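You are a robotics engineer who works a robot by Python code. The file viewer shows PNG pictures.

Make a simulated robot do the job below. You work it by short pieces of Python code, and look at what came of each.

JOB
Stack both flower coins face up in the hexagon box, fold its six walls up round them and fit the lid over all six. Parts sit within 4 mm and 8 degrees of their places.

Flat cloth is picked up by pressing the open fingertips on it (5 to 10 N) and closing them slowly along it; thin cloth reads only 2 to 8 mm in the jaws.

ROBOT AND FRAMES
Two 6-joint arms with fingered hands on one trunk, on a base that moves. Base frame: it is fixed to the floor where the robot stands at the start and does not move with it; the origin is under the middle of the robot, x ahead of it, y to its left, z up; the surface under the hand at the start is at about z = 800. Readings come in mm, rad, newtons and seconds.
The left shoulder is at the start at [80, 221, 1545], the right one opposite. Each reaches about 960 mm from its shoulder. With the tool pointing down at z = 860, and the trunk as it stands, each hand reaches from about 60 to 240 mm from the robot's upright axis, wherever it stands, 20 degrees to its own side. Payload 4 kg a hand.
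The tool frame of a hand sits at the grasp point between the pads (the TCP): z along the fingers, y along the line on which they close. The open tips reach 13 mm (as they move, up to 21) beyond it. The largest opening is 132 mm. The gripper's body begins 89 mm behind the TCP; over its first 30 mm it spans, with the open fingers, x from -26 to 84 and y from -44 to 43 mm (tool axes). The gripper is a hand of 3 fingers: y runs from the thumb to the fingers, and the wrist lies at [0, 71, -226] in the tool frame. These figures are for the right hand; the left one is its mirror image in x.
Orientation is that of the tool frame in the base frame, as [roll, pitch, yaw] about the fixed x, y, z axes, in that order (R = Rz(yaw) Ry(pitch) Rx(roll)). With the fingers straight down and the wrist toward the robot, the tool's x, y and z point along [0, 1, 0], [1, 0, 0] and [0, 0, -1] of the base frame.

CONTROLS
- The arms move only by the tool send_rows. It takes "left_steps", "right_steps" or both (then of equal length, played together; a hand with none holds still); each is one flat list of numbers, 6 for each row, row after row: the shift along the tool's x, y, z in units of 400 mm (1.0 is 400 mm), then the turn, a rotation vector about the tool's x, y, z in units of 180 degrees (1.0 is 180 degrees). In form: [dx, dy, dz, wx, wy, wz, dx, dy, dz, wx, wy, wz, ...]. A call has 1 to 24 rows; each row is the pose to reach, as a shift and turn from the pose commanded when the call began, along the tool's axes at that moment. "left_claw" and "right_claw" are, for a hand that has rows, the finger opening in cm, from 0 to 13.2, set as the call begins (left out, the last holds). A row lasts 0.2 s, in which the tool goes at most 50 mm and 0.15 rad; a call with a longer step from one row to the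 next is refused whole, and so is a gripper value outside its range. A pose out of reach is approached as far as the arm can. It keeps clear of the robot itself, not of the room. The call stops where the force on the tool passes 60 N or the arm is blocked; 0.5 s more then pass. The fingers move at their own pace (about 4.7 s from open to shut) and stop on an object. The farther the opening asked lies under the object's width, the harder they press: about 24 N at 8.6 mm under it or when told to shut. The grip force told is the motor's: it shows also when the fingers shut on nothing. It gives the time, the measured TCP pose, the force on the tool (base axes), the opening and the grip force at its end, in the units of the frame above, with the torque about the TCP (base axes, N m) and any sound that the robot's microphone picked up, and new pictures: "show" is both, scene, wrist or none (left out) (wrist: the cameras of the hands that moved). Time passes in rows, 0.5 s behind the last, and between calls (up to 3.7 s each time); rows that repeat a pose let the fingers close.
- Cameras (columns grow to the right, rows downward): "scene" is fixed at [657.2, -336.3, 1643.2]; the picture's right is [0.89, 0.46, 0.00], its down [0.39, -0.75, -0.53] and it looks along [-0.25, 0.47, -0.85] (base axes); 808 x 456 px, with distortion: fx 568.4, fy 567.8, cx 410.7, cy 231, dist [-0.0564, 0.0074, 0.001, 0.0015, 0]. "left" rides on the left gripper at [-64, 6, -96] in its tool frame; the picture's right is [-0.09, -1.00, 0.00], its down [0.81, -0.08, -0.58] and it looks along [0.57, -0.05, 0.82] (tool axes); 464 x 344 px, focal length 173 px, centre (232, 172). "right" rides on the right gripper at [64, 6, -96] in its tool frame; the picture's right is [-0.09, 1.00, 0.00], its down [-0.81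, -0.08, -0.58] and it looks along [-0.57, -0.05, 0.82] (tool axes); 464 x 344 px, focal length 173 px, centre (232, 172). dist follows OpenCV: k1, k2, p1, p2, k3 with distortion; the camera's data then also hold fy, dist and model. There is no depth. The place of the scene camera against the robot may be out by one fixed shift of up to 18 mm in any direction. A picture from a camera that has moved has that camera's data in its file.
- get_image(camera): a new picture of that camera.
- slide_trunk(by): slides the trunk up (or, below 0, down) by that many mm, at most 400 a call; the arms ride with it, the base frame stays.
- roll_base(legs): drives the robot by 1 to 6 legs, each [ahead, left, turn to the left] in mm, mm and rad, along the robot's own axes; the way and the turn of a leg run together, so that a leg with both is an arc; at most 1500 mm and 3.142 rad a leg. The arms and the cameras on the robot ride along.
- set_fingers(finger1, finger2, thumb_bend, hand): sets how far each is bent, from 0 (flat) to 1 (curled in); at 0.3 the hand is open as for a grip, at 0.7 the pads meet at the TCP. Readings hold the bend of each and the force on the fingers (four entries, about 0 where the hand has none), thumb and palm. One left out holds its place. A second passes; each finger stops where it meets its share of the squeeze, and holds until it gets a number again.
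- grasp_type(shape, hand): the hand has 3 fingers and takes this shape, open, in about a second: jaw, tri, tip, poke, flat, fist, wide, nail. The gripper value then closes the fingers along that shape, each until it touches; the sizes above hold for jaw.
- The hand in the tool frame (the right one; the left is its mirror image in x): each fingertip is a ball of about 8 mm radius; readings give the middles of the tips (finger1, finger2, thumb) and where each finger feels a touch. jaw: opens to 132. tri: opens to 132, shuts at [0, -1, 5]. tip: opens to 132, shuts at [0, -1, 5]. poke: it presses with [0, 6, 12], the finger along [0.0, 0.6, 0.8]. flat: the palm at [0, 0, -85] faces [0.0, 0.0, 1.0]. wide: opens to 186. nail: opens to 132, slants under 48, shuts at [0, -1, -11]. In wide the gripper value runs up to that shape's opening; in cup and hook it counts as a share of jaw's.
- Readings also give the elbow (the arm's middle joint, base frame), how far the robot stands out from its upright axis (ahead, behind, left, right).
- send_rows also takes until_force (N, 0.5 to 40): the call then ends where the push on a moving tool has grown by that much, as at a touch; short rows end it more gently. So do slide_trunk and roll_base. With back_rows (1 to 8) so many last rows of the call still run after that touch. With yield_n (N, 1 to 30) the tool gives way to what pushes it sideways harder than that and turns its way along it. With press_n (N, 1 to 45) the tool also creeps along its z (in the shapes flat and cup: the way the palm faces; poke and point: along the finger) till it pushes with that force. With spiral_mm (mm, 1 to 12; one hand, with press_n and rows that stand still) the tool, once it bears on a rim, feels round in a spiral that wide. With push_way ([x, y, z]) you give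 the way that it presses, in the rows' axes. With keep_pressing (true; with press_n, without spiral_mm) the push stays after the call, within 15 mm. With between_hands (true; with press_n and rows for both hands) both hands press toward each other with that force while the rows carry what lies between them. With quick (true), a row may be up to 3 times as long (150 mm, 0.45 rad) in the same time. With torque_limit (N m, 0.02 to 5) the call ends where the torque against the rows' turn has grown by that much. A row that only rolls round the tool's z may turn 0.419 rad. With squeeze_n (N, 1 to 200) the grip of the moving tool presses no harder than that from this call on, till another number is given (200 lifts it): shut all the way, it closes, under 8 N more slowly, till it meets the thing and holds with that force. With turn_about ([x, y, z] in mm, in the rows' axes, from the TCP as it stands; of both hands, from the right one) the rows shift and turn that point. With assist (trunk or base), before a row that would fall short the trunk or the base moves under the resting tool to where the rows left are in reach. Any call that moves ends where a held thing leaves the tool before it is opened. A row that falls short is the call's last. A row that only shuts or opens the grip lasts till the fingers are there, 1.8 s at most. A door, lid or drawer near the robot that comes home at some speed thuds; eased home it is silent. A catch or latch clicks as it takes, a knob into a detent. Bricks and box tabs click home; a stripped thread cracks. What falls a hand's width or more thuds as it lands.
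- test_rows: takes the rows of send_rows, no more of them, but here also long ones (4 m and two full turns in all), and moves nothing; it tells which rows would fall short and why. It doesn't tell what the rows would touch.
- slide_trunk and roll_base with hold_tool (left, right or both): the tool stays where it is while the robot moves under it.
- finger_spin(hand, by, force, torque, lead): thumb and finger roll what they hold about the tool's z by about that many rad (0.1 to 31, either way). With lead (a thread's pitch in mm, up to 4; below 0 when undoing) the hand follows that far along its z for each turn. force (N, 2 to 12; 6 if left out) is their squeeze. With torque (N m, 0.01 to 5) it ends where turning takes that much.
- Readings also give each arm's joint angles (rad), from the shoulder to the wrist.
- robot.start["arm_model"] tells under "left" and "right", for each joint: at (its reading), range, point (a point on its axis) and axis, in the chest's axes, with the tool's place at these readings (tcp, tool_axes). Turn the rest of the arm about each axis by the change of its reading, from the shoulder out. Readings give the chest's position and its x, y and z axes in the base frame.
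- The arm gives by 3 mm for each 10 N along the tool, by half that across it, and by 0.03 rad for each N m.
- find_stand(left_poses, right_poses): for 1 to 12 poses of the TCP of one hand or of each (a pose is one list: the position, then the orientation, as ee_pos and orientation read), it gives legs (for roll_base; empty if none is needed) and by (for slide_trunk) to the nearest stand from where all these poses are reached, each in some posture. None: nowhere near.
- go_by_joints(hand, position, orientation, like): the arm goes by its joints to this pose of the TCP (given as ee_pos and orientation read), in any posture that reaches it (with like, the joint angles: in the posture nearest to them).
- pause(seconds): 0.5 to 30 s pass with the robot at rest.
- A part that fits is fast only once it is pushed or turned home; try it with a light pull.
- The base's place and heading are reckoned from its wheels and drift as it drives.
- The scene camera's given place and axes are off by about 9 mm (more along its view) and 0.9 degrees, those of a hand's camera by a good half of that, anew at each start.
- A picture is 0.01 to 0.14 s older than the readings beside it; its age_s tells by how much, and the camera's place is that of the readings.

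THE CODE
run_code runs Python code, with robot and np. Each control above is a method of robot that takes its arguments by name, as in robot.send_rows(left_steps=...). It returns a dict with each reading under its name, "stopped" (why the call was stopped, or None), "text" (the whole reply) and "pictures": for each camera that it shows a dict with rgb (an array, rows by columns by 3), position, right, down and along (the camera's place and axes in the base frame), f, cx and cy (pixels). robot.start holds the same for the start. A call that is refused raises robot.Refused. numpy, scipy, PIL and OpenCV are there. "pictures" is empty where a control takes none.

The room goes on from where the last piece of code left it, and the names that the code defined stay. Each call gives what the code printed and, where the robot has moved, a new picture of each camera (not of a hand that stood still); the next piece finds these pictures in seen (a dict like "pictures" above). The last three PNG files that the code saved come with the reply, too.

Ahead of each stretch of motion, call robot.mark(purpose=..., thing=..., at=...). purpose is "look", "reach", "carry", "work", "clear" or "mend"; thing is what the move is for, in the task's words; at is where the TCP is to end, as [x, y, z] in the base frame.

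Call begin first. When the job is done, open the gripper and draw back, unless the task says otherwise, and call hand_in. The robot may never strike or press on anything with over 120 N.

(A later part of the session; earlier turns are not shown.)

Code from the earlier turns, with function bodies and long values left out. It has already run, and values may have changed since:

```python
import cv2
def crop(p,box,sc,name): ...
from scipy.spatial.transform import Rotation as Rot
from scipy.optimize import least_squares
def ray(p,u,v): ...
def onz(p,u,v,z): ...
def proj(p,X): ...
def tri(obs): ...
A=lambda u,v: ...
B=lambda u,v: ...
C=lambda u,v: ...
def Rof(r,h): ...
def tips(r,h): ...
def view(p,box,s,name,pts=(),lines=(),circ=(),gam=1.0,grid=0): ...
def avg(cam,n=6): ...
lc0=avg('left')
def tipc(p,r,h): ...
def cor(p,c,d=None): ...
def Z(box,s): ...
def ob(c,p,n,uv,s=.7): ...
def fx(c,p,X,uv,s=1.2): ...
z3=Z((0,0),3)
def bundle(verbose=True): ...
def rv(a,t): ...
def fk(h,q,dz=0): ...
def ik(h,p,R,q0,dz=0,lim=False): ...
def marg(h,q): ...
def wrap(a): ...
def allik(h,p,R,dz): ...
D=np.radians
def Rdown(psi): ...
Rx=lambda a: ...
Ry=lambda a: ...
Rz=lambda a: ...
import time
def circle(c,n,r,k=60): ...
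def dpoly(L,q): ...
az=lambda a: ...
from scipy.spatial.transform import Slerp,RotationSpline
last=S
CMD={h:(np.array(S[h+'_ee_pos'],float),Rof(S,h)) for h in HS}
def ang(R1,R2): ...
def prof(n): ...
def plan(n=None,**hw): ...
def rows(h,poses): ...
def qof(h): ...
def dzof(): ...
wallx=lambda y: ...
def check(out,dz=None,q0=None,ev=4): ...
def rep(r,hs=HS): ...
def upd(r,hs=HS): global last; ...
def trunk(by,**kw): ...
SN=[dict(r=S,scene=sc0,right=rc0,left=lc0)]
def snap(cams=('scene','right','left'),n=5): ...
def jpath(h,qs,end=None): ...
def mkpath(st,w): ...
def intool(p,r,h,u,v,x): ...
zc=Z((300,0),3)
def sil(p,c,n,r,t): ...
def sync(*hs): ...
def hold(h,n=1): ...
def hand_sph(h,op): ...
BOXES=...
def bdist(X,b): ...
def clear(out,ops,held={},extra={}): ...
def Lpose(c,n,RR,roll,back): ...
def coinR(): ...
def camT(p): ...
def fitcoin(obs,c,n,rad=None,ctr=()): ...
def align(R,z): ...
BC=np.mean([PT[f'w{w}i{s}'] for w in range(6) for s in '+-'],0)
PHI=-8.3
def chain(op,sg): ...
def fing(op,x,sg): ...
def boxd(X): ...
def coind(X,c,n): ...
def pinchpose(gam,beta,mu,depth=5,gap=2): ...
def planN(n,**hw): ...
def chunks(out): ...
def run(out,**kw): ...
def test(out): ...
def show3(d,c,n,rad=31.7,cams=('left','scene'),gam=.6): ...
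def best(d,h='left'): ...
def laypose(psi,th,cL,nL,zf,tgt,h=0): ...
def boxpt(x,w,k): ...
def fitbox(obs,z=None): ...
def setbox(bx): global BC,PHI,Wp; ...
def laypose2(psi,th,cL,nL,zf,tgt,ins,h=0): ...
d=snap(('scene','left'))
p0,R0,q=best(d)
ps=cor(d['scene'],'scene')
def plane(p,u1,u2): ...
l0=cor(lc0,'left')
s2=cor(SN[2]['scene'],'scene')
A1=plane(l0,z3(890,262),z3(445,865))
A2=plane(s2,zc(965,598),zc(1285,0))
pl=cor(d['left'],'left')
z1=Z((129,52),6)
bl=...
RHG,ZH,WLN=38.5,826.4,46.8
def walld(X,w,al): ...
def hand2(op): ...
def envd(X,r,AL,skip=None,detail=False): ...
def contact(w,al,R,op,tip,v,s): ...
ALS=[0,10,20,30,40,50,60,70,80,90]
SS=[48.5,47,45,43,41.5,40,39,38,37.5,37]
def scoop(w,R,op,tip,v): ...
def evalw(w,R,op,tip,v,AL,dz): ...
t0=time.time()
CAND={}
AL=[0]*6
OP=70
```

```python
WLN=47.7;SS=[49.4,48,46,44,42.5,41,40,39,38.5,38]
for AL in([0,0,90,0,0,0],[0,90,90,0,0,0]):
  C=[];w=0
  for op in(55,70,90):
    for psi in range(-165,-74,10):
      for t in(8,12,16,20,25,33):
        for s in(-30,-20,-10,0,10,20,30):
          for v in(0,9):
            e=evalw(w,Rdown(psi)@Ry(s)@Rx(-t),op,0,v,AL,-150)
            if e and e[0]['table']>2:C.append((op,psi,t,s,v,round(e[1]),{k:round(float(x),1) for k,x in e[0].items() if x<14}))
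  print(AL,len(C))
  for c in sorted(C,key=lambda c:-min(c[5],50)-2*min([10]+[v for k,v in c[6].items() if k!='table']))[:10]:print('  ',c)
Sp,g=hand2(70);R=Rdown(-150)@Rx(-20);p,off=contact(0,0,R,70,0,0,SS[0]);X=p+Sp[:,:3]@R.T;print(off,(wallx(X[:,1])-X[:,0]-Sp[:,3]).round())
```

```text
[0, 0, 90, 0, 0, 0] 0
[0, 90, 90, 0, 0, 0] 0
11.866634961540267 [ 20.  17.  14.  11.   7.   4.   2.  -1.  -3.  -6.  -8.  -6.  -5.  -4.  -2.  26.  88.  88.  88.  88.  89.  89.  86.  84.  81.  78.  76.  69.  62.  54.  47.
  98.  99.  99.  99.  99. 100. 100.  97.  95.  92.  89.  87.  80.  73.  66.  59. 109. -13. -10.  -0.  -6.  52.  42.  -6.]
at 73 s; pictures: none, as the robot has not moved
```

```python
def prm(al,v0,v1,s0,s1):
    f=np.interp(al,ALS,[0,.12,.3,.47,.6,.74,.83,.91,.96,1]);return v0+(v1-v0)*f,s0+(s1-s0)*f
def ev2(w,R0_,R1_,op,tip,v0,v1,s0,s1,AL,dz,als=(0,20,45,70,90)):
    Sp,g=hand2(op);m={};sl=Slerp([0,90],Rot.from_matrix([R0_,R1_]));out=[];offs=[]
    for al in als:
        R=sl(min(al,90)).as_matrix();v,s=prm(al,v0,v1,s0,s1);p,off=contact(w,al,R,op,tip,v,s);X=p+Sp[:,:3]@R.T;out.append((p,R));offs.append(round(off,1))
        if not 3<off<14:return None
        o=envd(X,Sp[:,3],AL,w,True);oth=(g!=0) if tip==0 else (g==0)|(g==3);o['own']=(walld(X[oth],w,al)-Sp[oth,3]).min()
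        for k in o:m[k]=min(m.get(k,999),o[k])
        if min(m.values())<2:return None
    for p,R in(out[0],out[-1]):
        q,ok=ik('left',p,R,[0,.5,1.1,-.5,-1.4,-1.9],dz)
        if not ok or marg('left',q)<.1 or q[2]<.5 or abs(q[4])<.4:return None
    return {k:round(float(x),1) for k,x in m.items() if x<14},[float(x) for x in offs],out
AL=[0,90,90,0,0,0];C=[]
for op in(50,70):
  for psi in range(-150,-99,10):
    for t in(20,26,33):
      for s in(10,15,20,25,30):
        for v0,s0 in((17,48),(20,44),(13,51)):
            e=ev2(0,Rdown(psi)@Ry(s)@Rx(-t),Rdown(psi-10)@Ry(s-12)@Rx(-t),op,0,v0,4,s0,40,AL,-150)
            if e:C.append((op,psi,t,s,v0,s0,e[0],e[1]))
print(len(C))
for c in sorted(C,key=lambda c:max(c[7])-min([8]+[v for k,v in c[6].items() if k!='table'])-c[2]*.2)[:12]:print(c)
```

```text
46
(70, -130, 33, 30, 20, 44, {'table': 6.4, 'base': 10.7, 'room': 10.0, 'w1': 10.3}, [9.8, 11.6, 10.4, 8.6, 8.6])
(70, -120, 33, 30, 20, 44, {'table': 6.5, 'base': 12.2, 'w1': 8.0}, [9.8, 12.0, 12.0, 8.6, 8.6])
(70, -120, 33, 25, 20, 44, {'table': 6.0, 'room': 8.3, 'w1': 8.7}, [9.9, 12.1, 11.8, 8.6, 8.6])
(50, -120, 33, 30, 13, 51, {'table': 6.1, 'base': 9.7, 'room': 8.4, 'w1': 8.8, 'w5': 6.8, 'own': 9.3}, [10.5, 10.9, 9.8, 8.6, 8.6])
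(70, -130, 33, 30, 17, 48, {'table': 5.4, 'base': 9.6, 'room': 7.7, 'w1': 10.3}, [10.9, 12.0, 10.1, 8.6, 8.6])
(50, -110, 33, 25, 20, 44, {'table': 7.1, 'room': 7.1, 'w1': 6.5, 'w5': 10.6, 'own': 13.0}, [9.1, 10.9, 11.2, 8.6, 8.6])
(70, -120, 33, 30, 17, 48, {'table': 5.2, 'base': 13.2, 'w1': 8.0}, [11.1, 12.7, 12.0, 8.6, 8.6])
(70, -130, 33, 30, 13, 51, {'table': 5.0, 'base': 9.5, 'room': 6.5, 'w1': 10.3}, [11.3, 11.4, 9.9, 8.6, 8.6])
(50, -120, 33, 30, 17, 48, {'table': 6.4, 'base': 6.0, 'room': 9.6, 'w1': 8.8, 'w5': 7.0, 'own': 7.8}, [10.2, 11.2, 10.0, 8.6, 8.6])
(70, -120, 33, 30, 13, 51, {'table': 4.0, 'room': 13.2, 'w1': 8.0, 'w2': 13.8}, [12.2, 13.4, 11.8, 8.6, 8.6])
(50, -110, 33, 30, 20, 44, {'table': 7.6, 'base': 11.5, 'w1': 5.9, 'w5': 8.3, 'own': 10.8}, [9.0, 10.9, 11.4, 8.7, 8.6])
(50, -110, 33, 30, 17, 48, {'table': 6.3, 'w1': 5.9, 'w2': 10.5, 'w5': 7.5, 'own': 11.6}, [10.3, 11.7, 11.6, 8.7, 8.6])
at 73 s; pictures: none, as the robot has not moved
```

```python
def scoop2(w,R0_,R1_,tip,v0,v1,s0,s1,als,op=70):
    sl=Slerp([0,90],Rot.from_matrix([R0_,R1_]));out=[]
    for al in als:
        R=sl(min(al,90)).as_matrix();v,s=prm(al,v0,v1,s0,s1);out.append((contact(w,al,R,op,tip,v,s)[0],R))
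    return out
def pathclear(ps,AL,op=70,skip=None):
    m={}
    for i,(p,R) in enumerate(ps):
        Sp,g=hand2(op(i) if callable(op) else op)
        for k,v in envd(p+Sp[:,:3]@R.T,Sp[:,3],AL,skip,True).items():
            if v<m.get(k,(14,))[0]:m[k]=(round(float(v),1),i)
    print(m);return min([14]+[v[0] for v in m.values()])
AL=[0]*6;R2=Rdown(-90)@Rx(-33);SC=scoop2(2,R2,R2,0,0,0,49.4,38,ALS);pre=SC[0][0]+az(PHI+120)*15-[0,0,2]
CMD['left']=((p0+CMD['left'][0]+[.7,1.3,.3])/2,R0)
o=plan(n=9,left=[(pre+[0,0,60],R2)]);print(pre);pathclear(o['left'],AL,lambda i:min(70,14+6*(i+3)));pathclear([(pre+[0,0,h],R2) for h in range(0,61,5)],AL)
robot.mark(purpose='reach',thing='first wall of the hexagon box',at=pre.round().tolist())
r=run(o,left_claw=7.0,squeeze_n=200);r=trunk(-60)
d=snap();p0,R0,q=best(d);d['left']=q;print(p0-pre)
def wallpoly(w,al):
    a_=PHI+60*w;e=az(a_)*np.cos(D(al))+[0,0,np.sin(D(al))];o=np.r_[BC[:2],ZH]+az(a_)*RHG
    return np.array([o+e*s+az(a_+90)*v for s,v in[(0,-21.3),(WLN-3,-18.7),(WLN,-15.6),(WLN,15.6),(WLN-3,18.7),(0,21.3),(0,-21.3)]])
def showbox(d,AL):
    p=cor(d['left'],'left');view(p,(0,0,464,344),3,'a.png',circ=tipc(p,last,'left'),lines=[proj(p,wallpoly(w,AL[w])) for w in range(6)],gam=.7,grid=20)
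    p=cor(d['scene'],'scene');view(p,(505,168,625,276),10,'b.png',circ=tipc(p,last,'left'),lines=[proj(p,wallpoly(w,AL[w])) for w in range(6)],gam=.8,grid=10)
showbox(d,AL)
```

```text
[618.39  311.714 842.944]
{}
{'table': (4.0, 0), 'w2': (8.7, 2)}
t 75.0 stopped: None chest [4.7, 0.3, 1453.6] {}
  left pos [618.3, 312.7, 903.8] err [-0.1  1.   0.9] 0.006 F [0.1, -0.9, 0.2] open 68.9 grip 0.1 [0.1, 0.1, 0.1, 0.0, 0.0, 0.0] [[-12.4, 42.8, 4.7], [12.1, 43.3, 5.5], [-0.1, -43.7, 4.2]]
t 76.4 stopped: None chest [4.4, -0.0, 1393.9] {}
  left pos [617.0, 312.3, 843.9] err [-1.4  0.6  1. ] 0.006 F [0.4, 0.7, 0.2] open 68.9 grip 0.0 [0.0, 0.0, 0.1, 0.0, 0.0, 0.0] [[-12.4, 42.8, 4.7], [12.1, 43.3, 5.5], [-0.1, -43.7, 4.2]]
  right pos [468.0, -399.2, 955.9] err [-1.   1.5  0. ] 0.000 F [0.4, 0.4, 0.0] open 16.8 grip 0.0 [0.0, 0.1, 0.1, 0.1, 0.0, 0.1] [[12.5, 17.4, 4.1], [-12.3, 17.3, 5.1], [-0.4, -17.8, 3.4]]
snap 25
[-1.37   0.2    1.701]
at 76 s; pictures: scene, right, left, a.png, b.png
```

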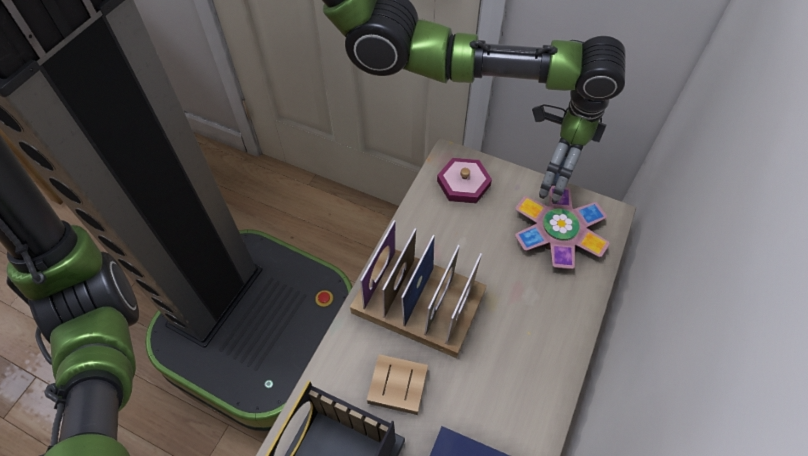

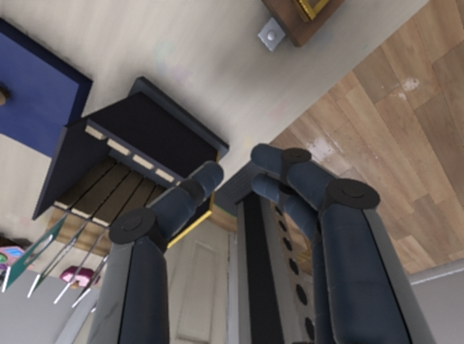

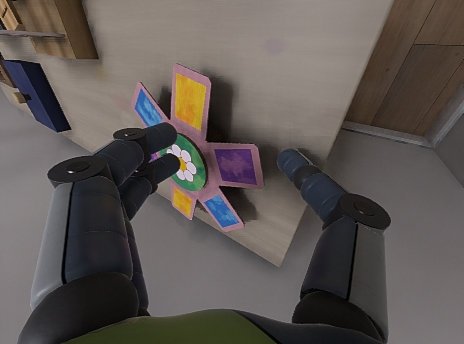

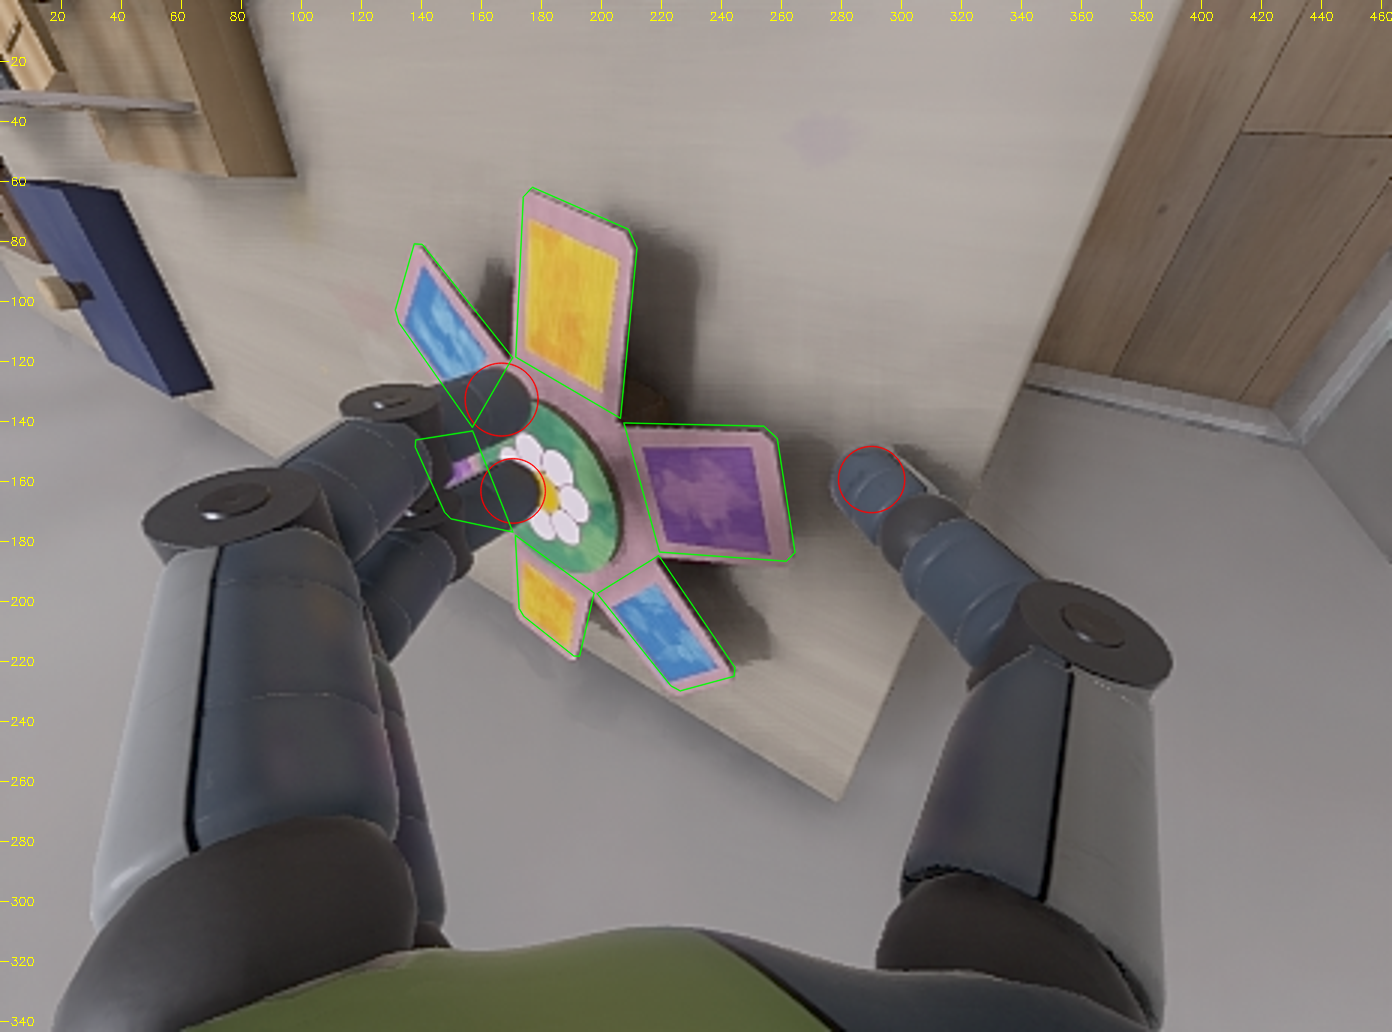

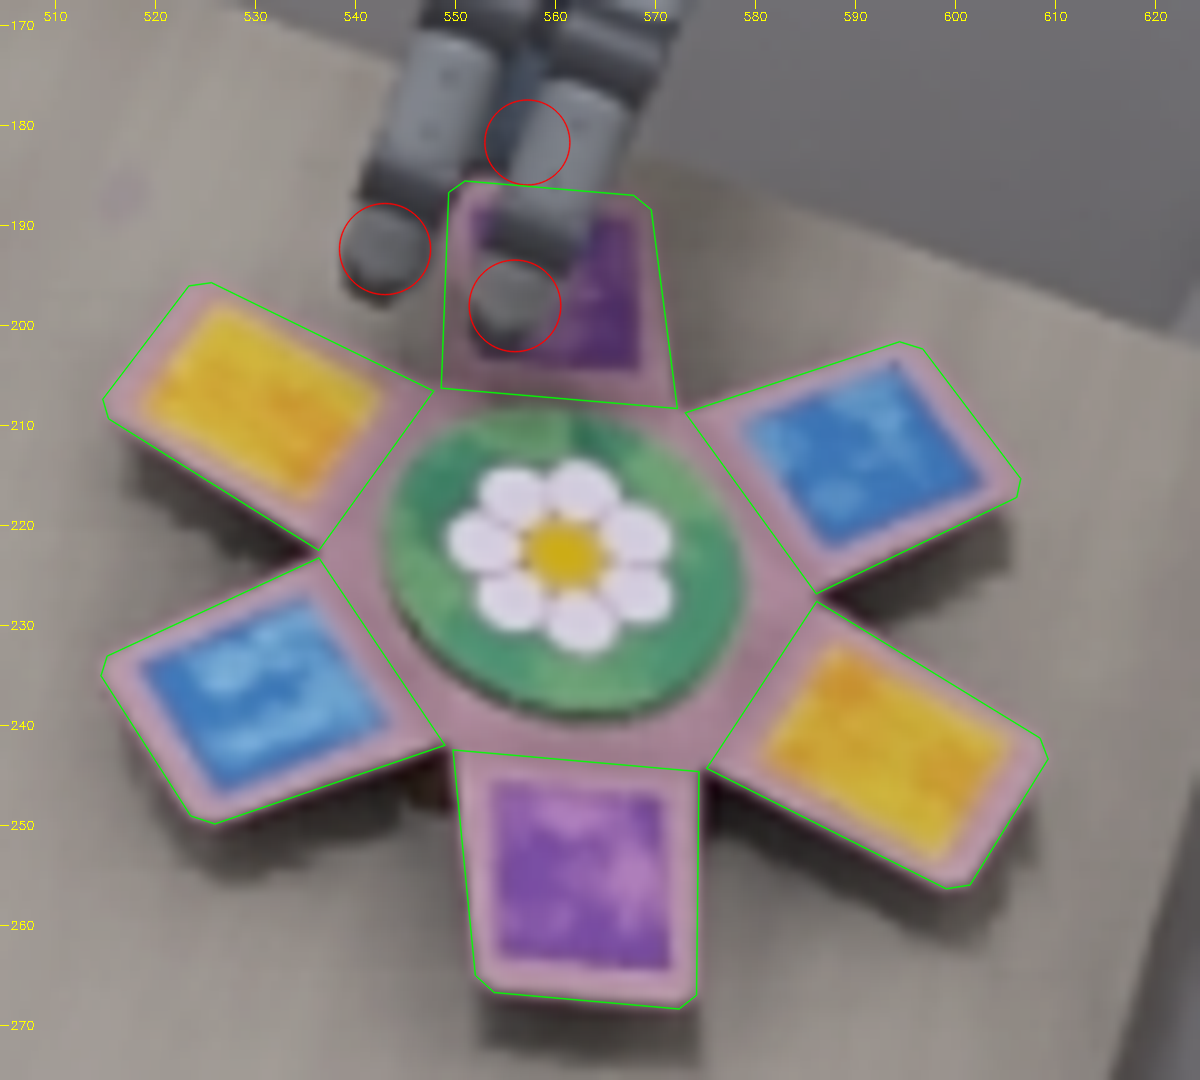

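```python
CMD['left']=((2*p0+CMD['left'][0])/3,R0)
SC=scoop2(2,R2,R2,0,0,0,49.4,38,[0,6,12,18,24,30])
ps_=[(pre-az(PHI+120)*4,R2),(pre-az(PHI+120)*9,R2),(pre-az(PHI+120)*14,R2)]+SC
robot.mark(purpose='work',thing='first wall of the hexagon box',at=scoop2(2,R2,R2,0,0,0,49.4,38,[90])[0][0].round().tolist())
r=run({'left':ps_},until_force=3);print(r.get('left_touch'))
d=snap(('scene','left'));p0,R0,q=best(d);d['left']=q;AL[2]=30;showbox(d,AL)
```

```text
t 78.8 stopped: None chest [4.6, -0.1, 1393.9] {}
  left pos [625.0, 291.1, 868.9] err [-1.2 -0.3  0.6] 0.006 F [0.3, 0.4, 0.4] open 68.9 grip 0.1 [0.2, 0.0, 0.0, 0.1, 0.0, 0.0] [[-12.4, 42.8, 4.7], [12.1, 43.3, 5.5], [-0.1, -43.7, 4.2]]
None
snap 26
at 79 s; pictures: scene, left, a.png, b.png
```

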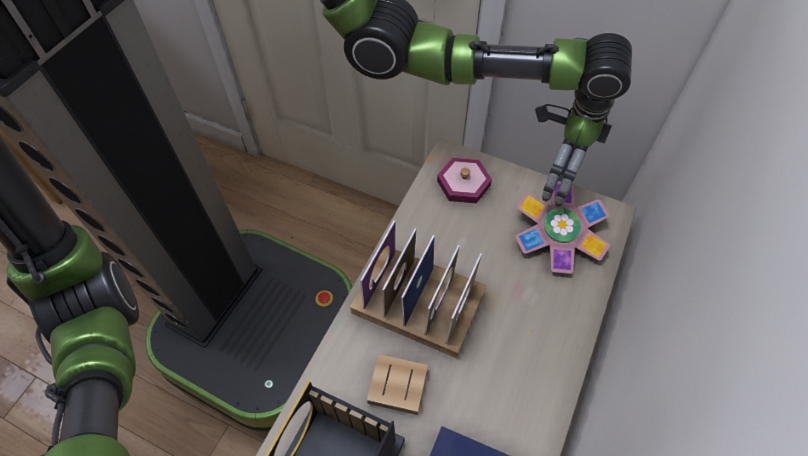

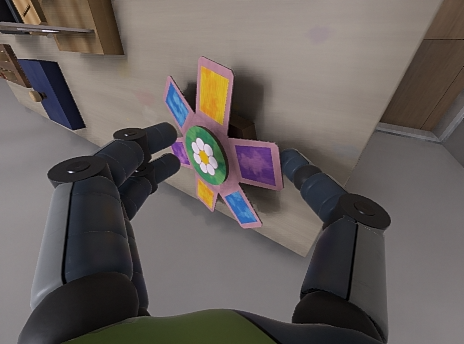

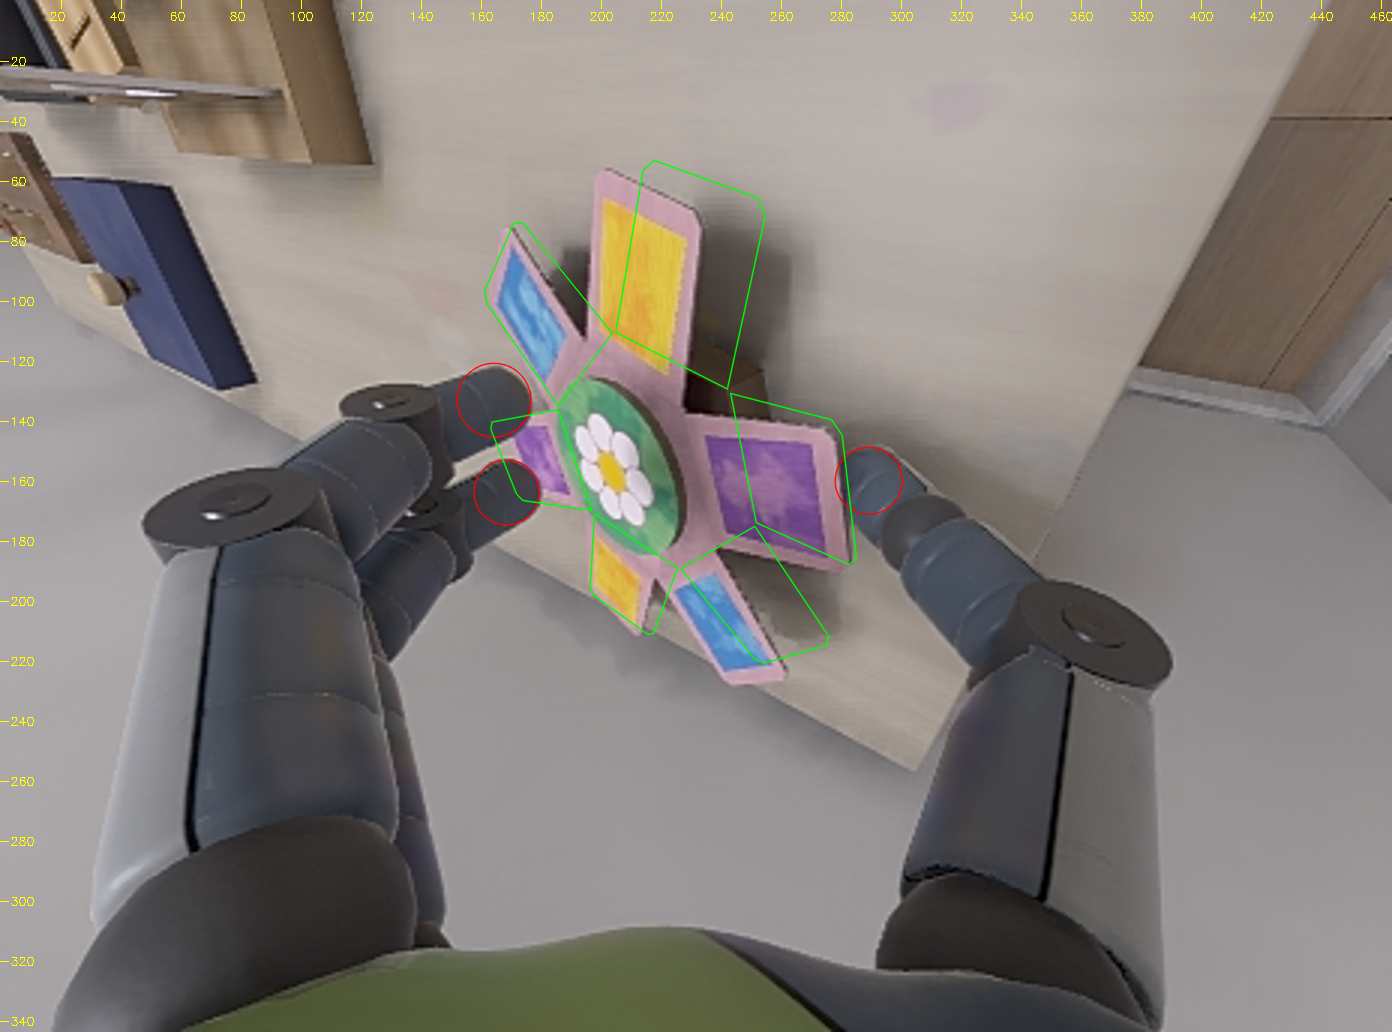

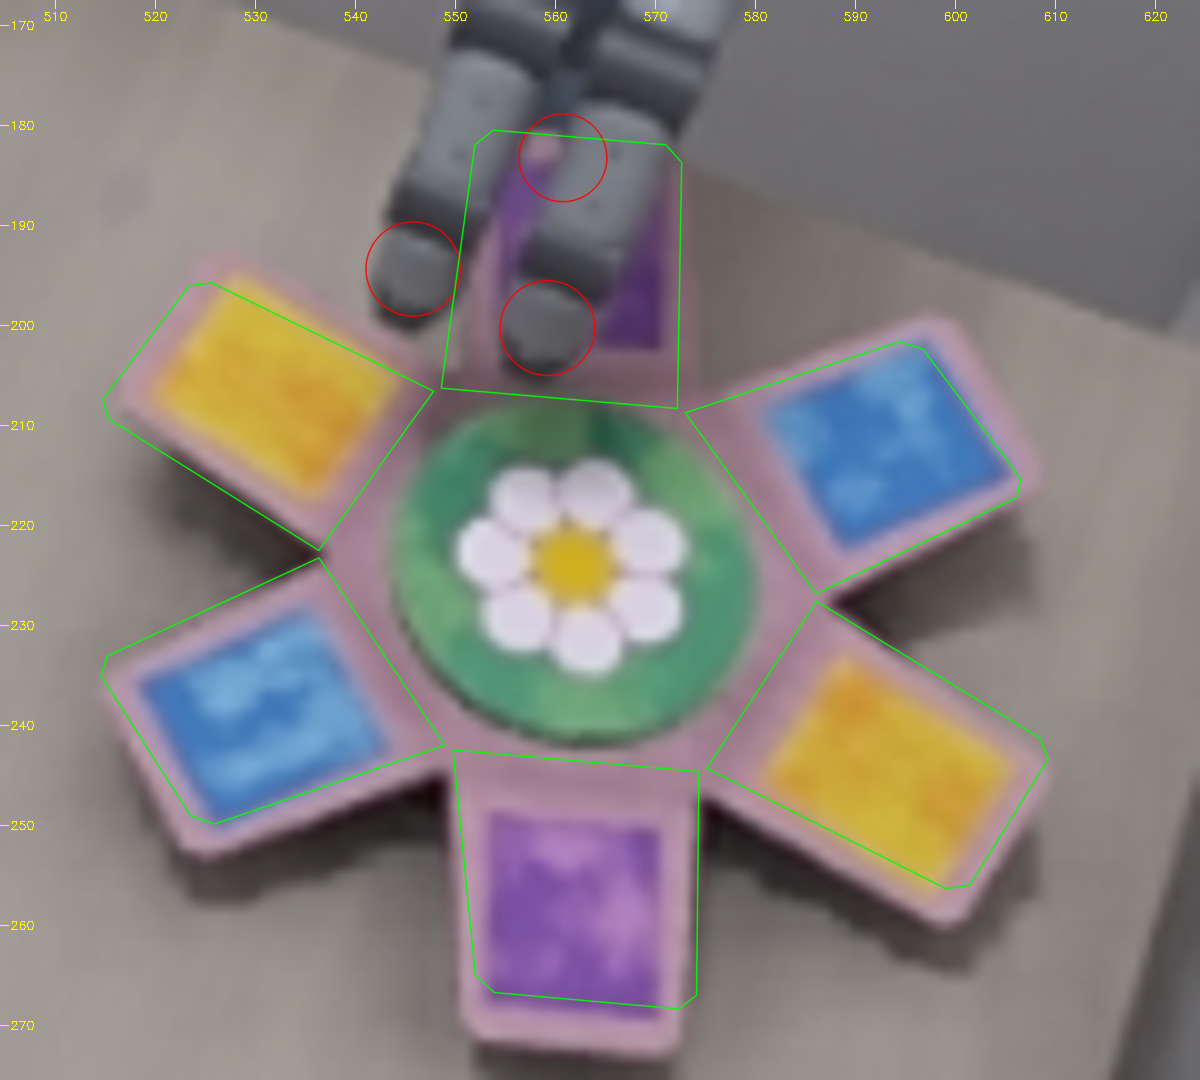

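```python
view(d['left'],(155,45,305,235),7,'a.png',grid=10,gam=.55)
view(SN[11]['left'],(235,130,325,210),10,'b.png',grid=10,gam=.4)
view(SN[25]['right'],(0,225,80,305),12,'c.png',grid=10,gam=.6)
```

```text
at 79 s; pictures: a.png, b.png, c.png
```

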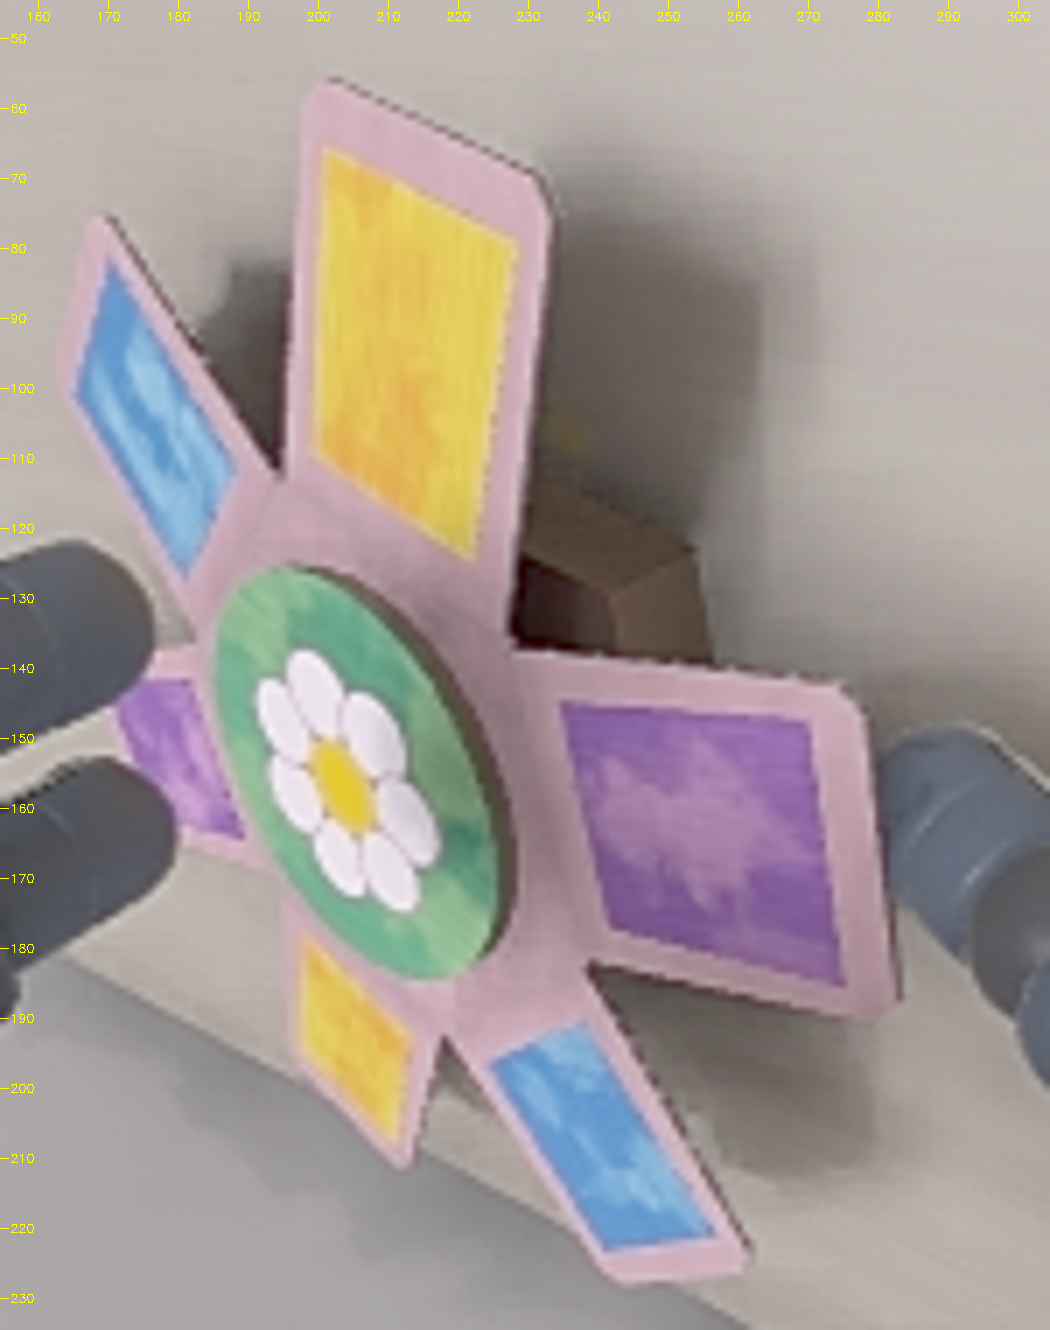

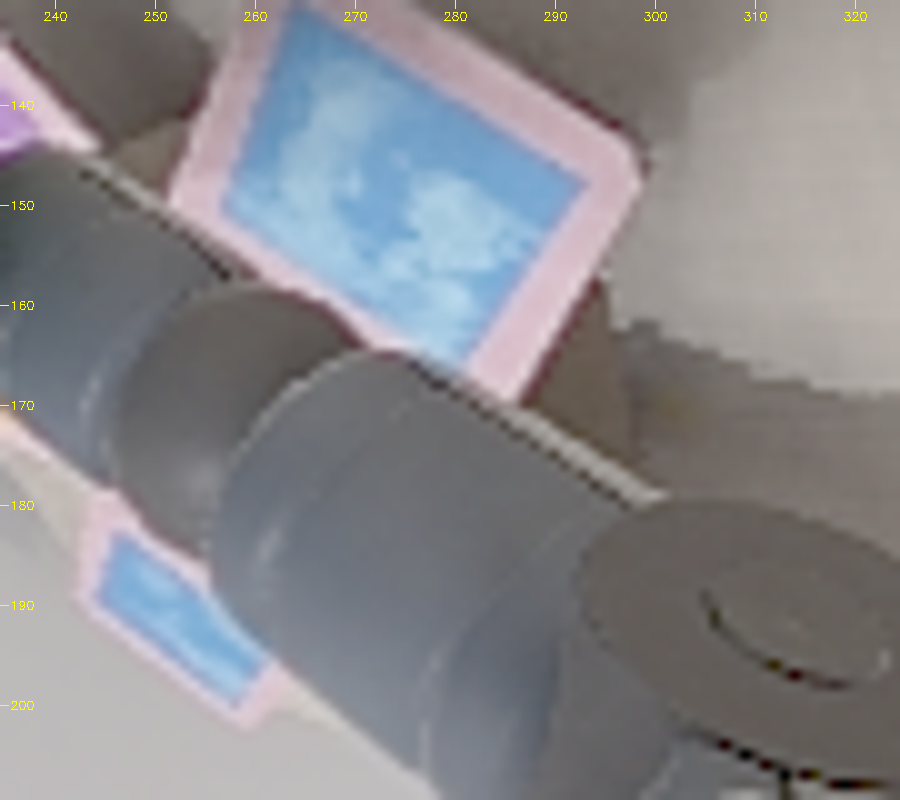

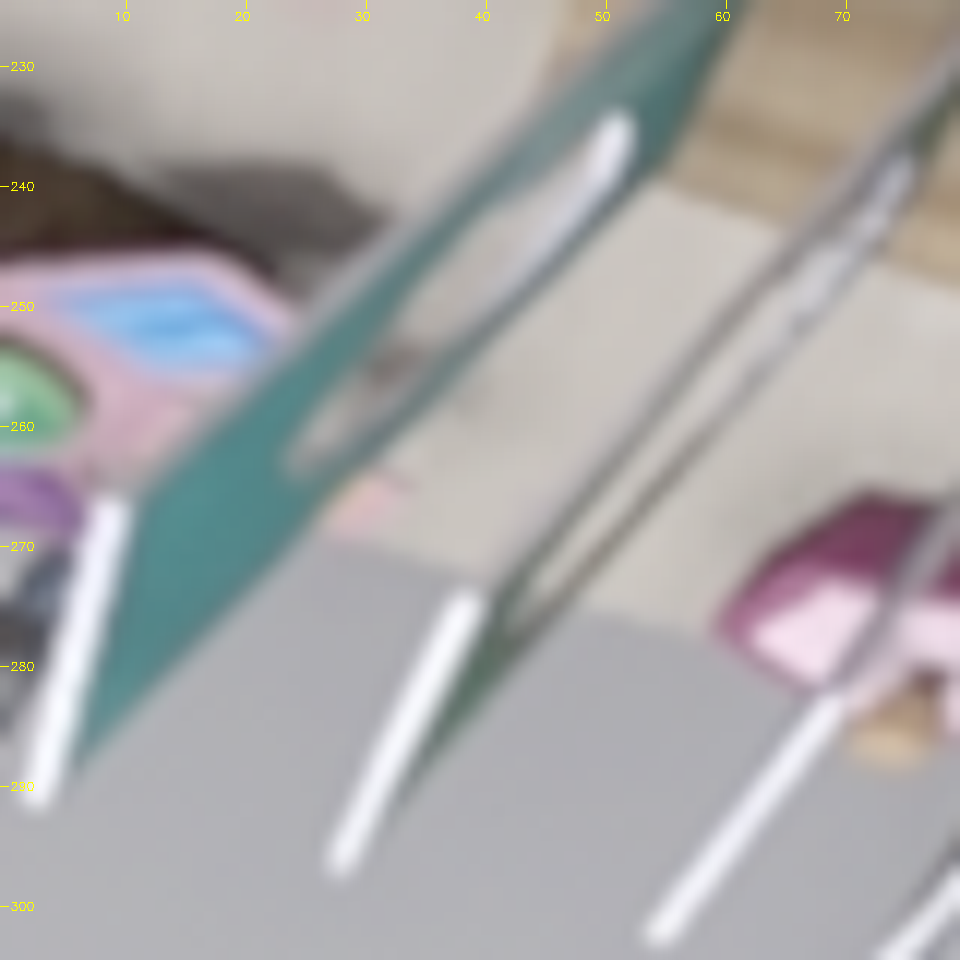

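```python
def wpt(w,k,al):
    s,v={'i':(44.3-RHG,15.2),'o':(80-RHG,15.2),'t':(WLN,15.6),'c':(WLN-3,18.7),'h':(0,21.3)}[k[0]];v*=1 if k[1]=='+' else -1
    return az(60*w)*(RHG+s*np.cos(D(al)))+az(60*w+90)*v+[0,0,s*np.sin(D(al))]
def fitfull(obs,AL,free,tilt=True,zfix=None):
    def un(x):
        A_=list(AL)
        for i,w in enumerate(free):A_[w]=x[6+i]
        return x[:3],Rot.from_rotvec([D(x[4]),D(x[5]),0]).as_matrix()@Rz(x[3]),A_
    def res(x):
        t,R,A_=un(x);return np.r_[np.concatenate([proj(p,t+R@wpt(w,k,A_[w]))[0]-uv for p,w,k,uv in obs]),x[4:6]*(.001 if tilt else 30),(x[2]-(zfix or 827))*(2 if zfix else .001)]
    s=least_squares(res,[BC[0],BC[1],827,PHI,0,0]+[AL[w] for w in free]);print('rms',s.fun.std().round(2),s.x.round(1));return un(s.x),s.x
pl=cor(d['left'],'left');ps=cor(d['scene'],'scene');z1=Z((155,45),7);z2=Z((505,168),10)
obs=[(pl,w,k,z1(*q)) for w,k,q in[(2,'i+',(558,700)),(2,'i-',(610,932)),(2,'o+',(808,722)),(2,'o-',(847,988)),(3,'i-',(474,565)),(3,'i+',(314,455)),(3,'o-',(518,243)),(3,'o+',(324,146)),(4,'i-',(236,468)),(4,'i+',(186,580)),(4,'o-',(110,258)),(4,'o+',(74,395)),(1,'i+',(582,1020)),(1,'i-',(488,1064)),(1,'o+',(718,1237)),(1,'o-',(604,1252)),(0,'i+',(413,1045)),(0,'i-',(304,938)),(0,'o+',(398,1145)),(0,'o-',(301,1046)),(5,'i-',(193,679)),(5,'i+',(246,841))]]
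obs+=[(ps,w,k,z2(*q)) for w,k,q in[(5,'i-',(488,808)),(5,'i+',(662,822)),(5,'o-',(484,1005)),(5,'o+',(658,1020)),(1,'i-',(848,553)),(1,'o-',(1012,475)),(1,'o+',(924,338)),(2,'i-',(662,352))]]
(t,R,A_),x=fitfull(obs,[0,0,5,0,0,0],[2])
def inbox(p,uv,h):
    o,dd=ray(p,*uv);o=R.T@(o-t);dd=R.T@dd;return o+dd*(h-o[2])/dd[2]
print('coin',inbox(pl,z1(343,785),5),inbox(ps,z2(572,565),5))
for h in(-26.5,-22,-18,-14):print(h,[(np.hypot(*X[:2]).round(1),np.degrees(np.arctan2(X[1],X[0])).round()) for X in(inbox(pl,z1(695,548),h),inbox(pl,z1(610,592),h))])
```

```text
rms 0.5 [657.5 245.1 834.8  -9.2  11.    4.    1.1]
coin [-2.25  -0.463  5.   ] [-2.029 -1.697  5.   ]
-26.5 [(np.float64(53.0), np.float64(149.0)), (np.float64(36.6), np.float64(154.0))]
-22 [(np.float64(56.8), np.float64(148.0)), (np.float64(40.9), np.float64(152.0))]
-18 [(np.float64(60.2), np.float64(147.0)), (np.float64(44.8), np.float64(151.0))]
-14 [(np.float64(63.7), np.float64(147.0)), (np.float64(48.8), np.float64(149.0))]
at 79 s; pictures: none, as the robot has not moved
```

```python
def fpose(a_,al,mu,s,C=None,dz=0):
    C=BC if C is None else C;R=Rdown(a_+180)@Rx(al-90+mu)
    return np.r_[C[:2],ZH+dz]+az(a_)*(RHG+s*np.cos(D(al)))+[0,0,s*np.sin(D(al))]-R@[0,0,4.6],R
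AL=[0]*6;aw=PHI+120
Pout,Rf=fpose(aw,0,52,48)
dn=scoop2(2,R2,R2,0,0,0,49.4,38,[26,21,16,11,7,4,2,0])+[(pre-az(aw)*10,R2)]
sv=CMD['left'];CMD['left']=dn[-1];o2=plan(n=5,left=[(Pout+[0,0,20],Rf)])['left'];CMD['left']=sv
pathclear(o2,AL)
robot.mark(purpose='mend',thing='hexagon box',at=(Pout+[0,0,20]).round().tolist())
r=run({'left':dn+o2})
robot.mark(purpose='reach',thing='first wall of the hexagon box',at=fpose(aw,0,52,31)[0].round().tolist())
r=run({'left':[(Pout+[0,0,20*(1-s)],Rf) for s in prof(10)]},left_claw=1.9,until_force=3)
d=snap(('scene','left'));p0,R0,q=best(d);d['left']=q;print(p0-Pout);showbox(d,AL)
```

```text
{'table': (4.4, 0), 'w2': (5.8, 0)}
t 82.0 stopped: None chest [4.3, 0.2, 1393.9] {}
  left pos [622.8, 333.0, 848.5] err [-0.5 -0.1 -1.5] 0.001 F [-0.2, -0.3, 0.4] open 68.9 grip 0.1 [0.1, 0.1, 0.0, 0.0, 0.0, 0.0] [[-12.4, 42.8, 4.7], [12.1, 43.3, 5.5], [-0.1, -43.7, 4.2]]
t 85.4 stopped: None chest [4.4, 0.1, 1393.9] {}
  left pos [623.1, 332.9, 829.3] err [-0.2 -0.2 -0.7] 0.005 F [0.4, 1.1, 0.4] open 18.7 grip 0.0 [0.0, 0.0, 0.0, 0.0, 0.1, 0.0] [[-11.7, 16.3, 5.0], [11.9, 17.4, 5.5], [0.8, -17.2, 4.1]]
snap 27
[-0.11   0.178 -0.44 ]
at 85 s; pictures: scene, left, a.png, b.png
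```

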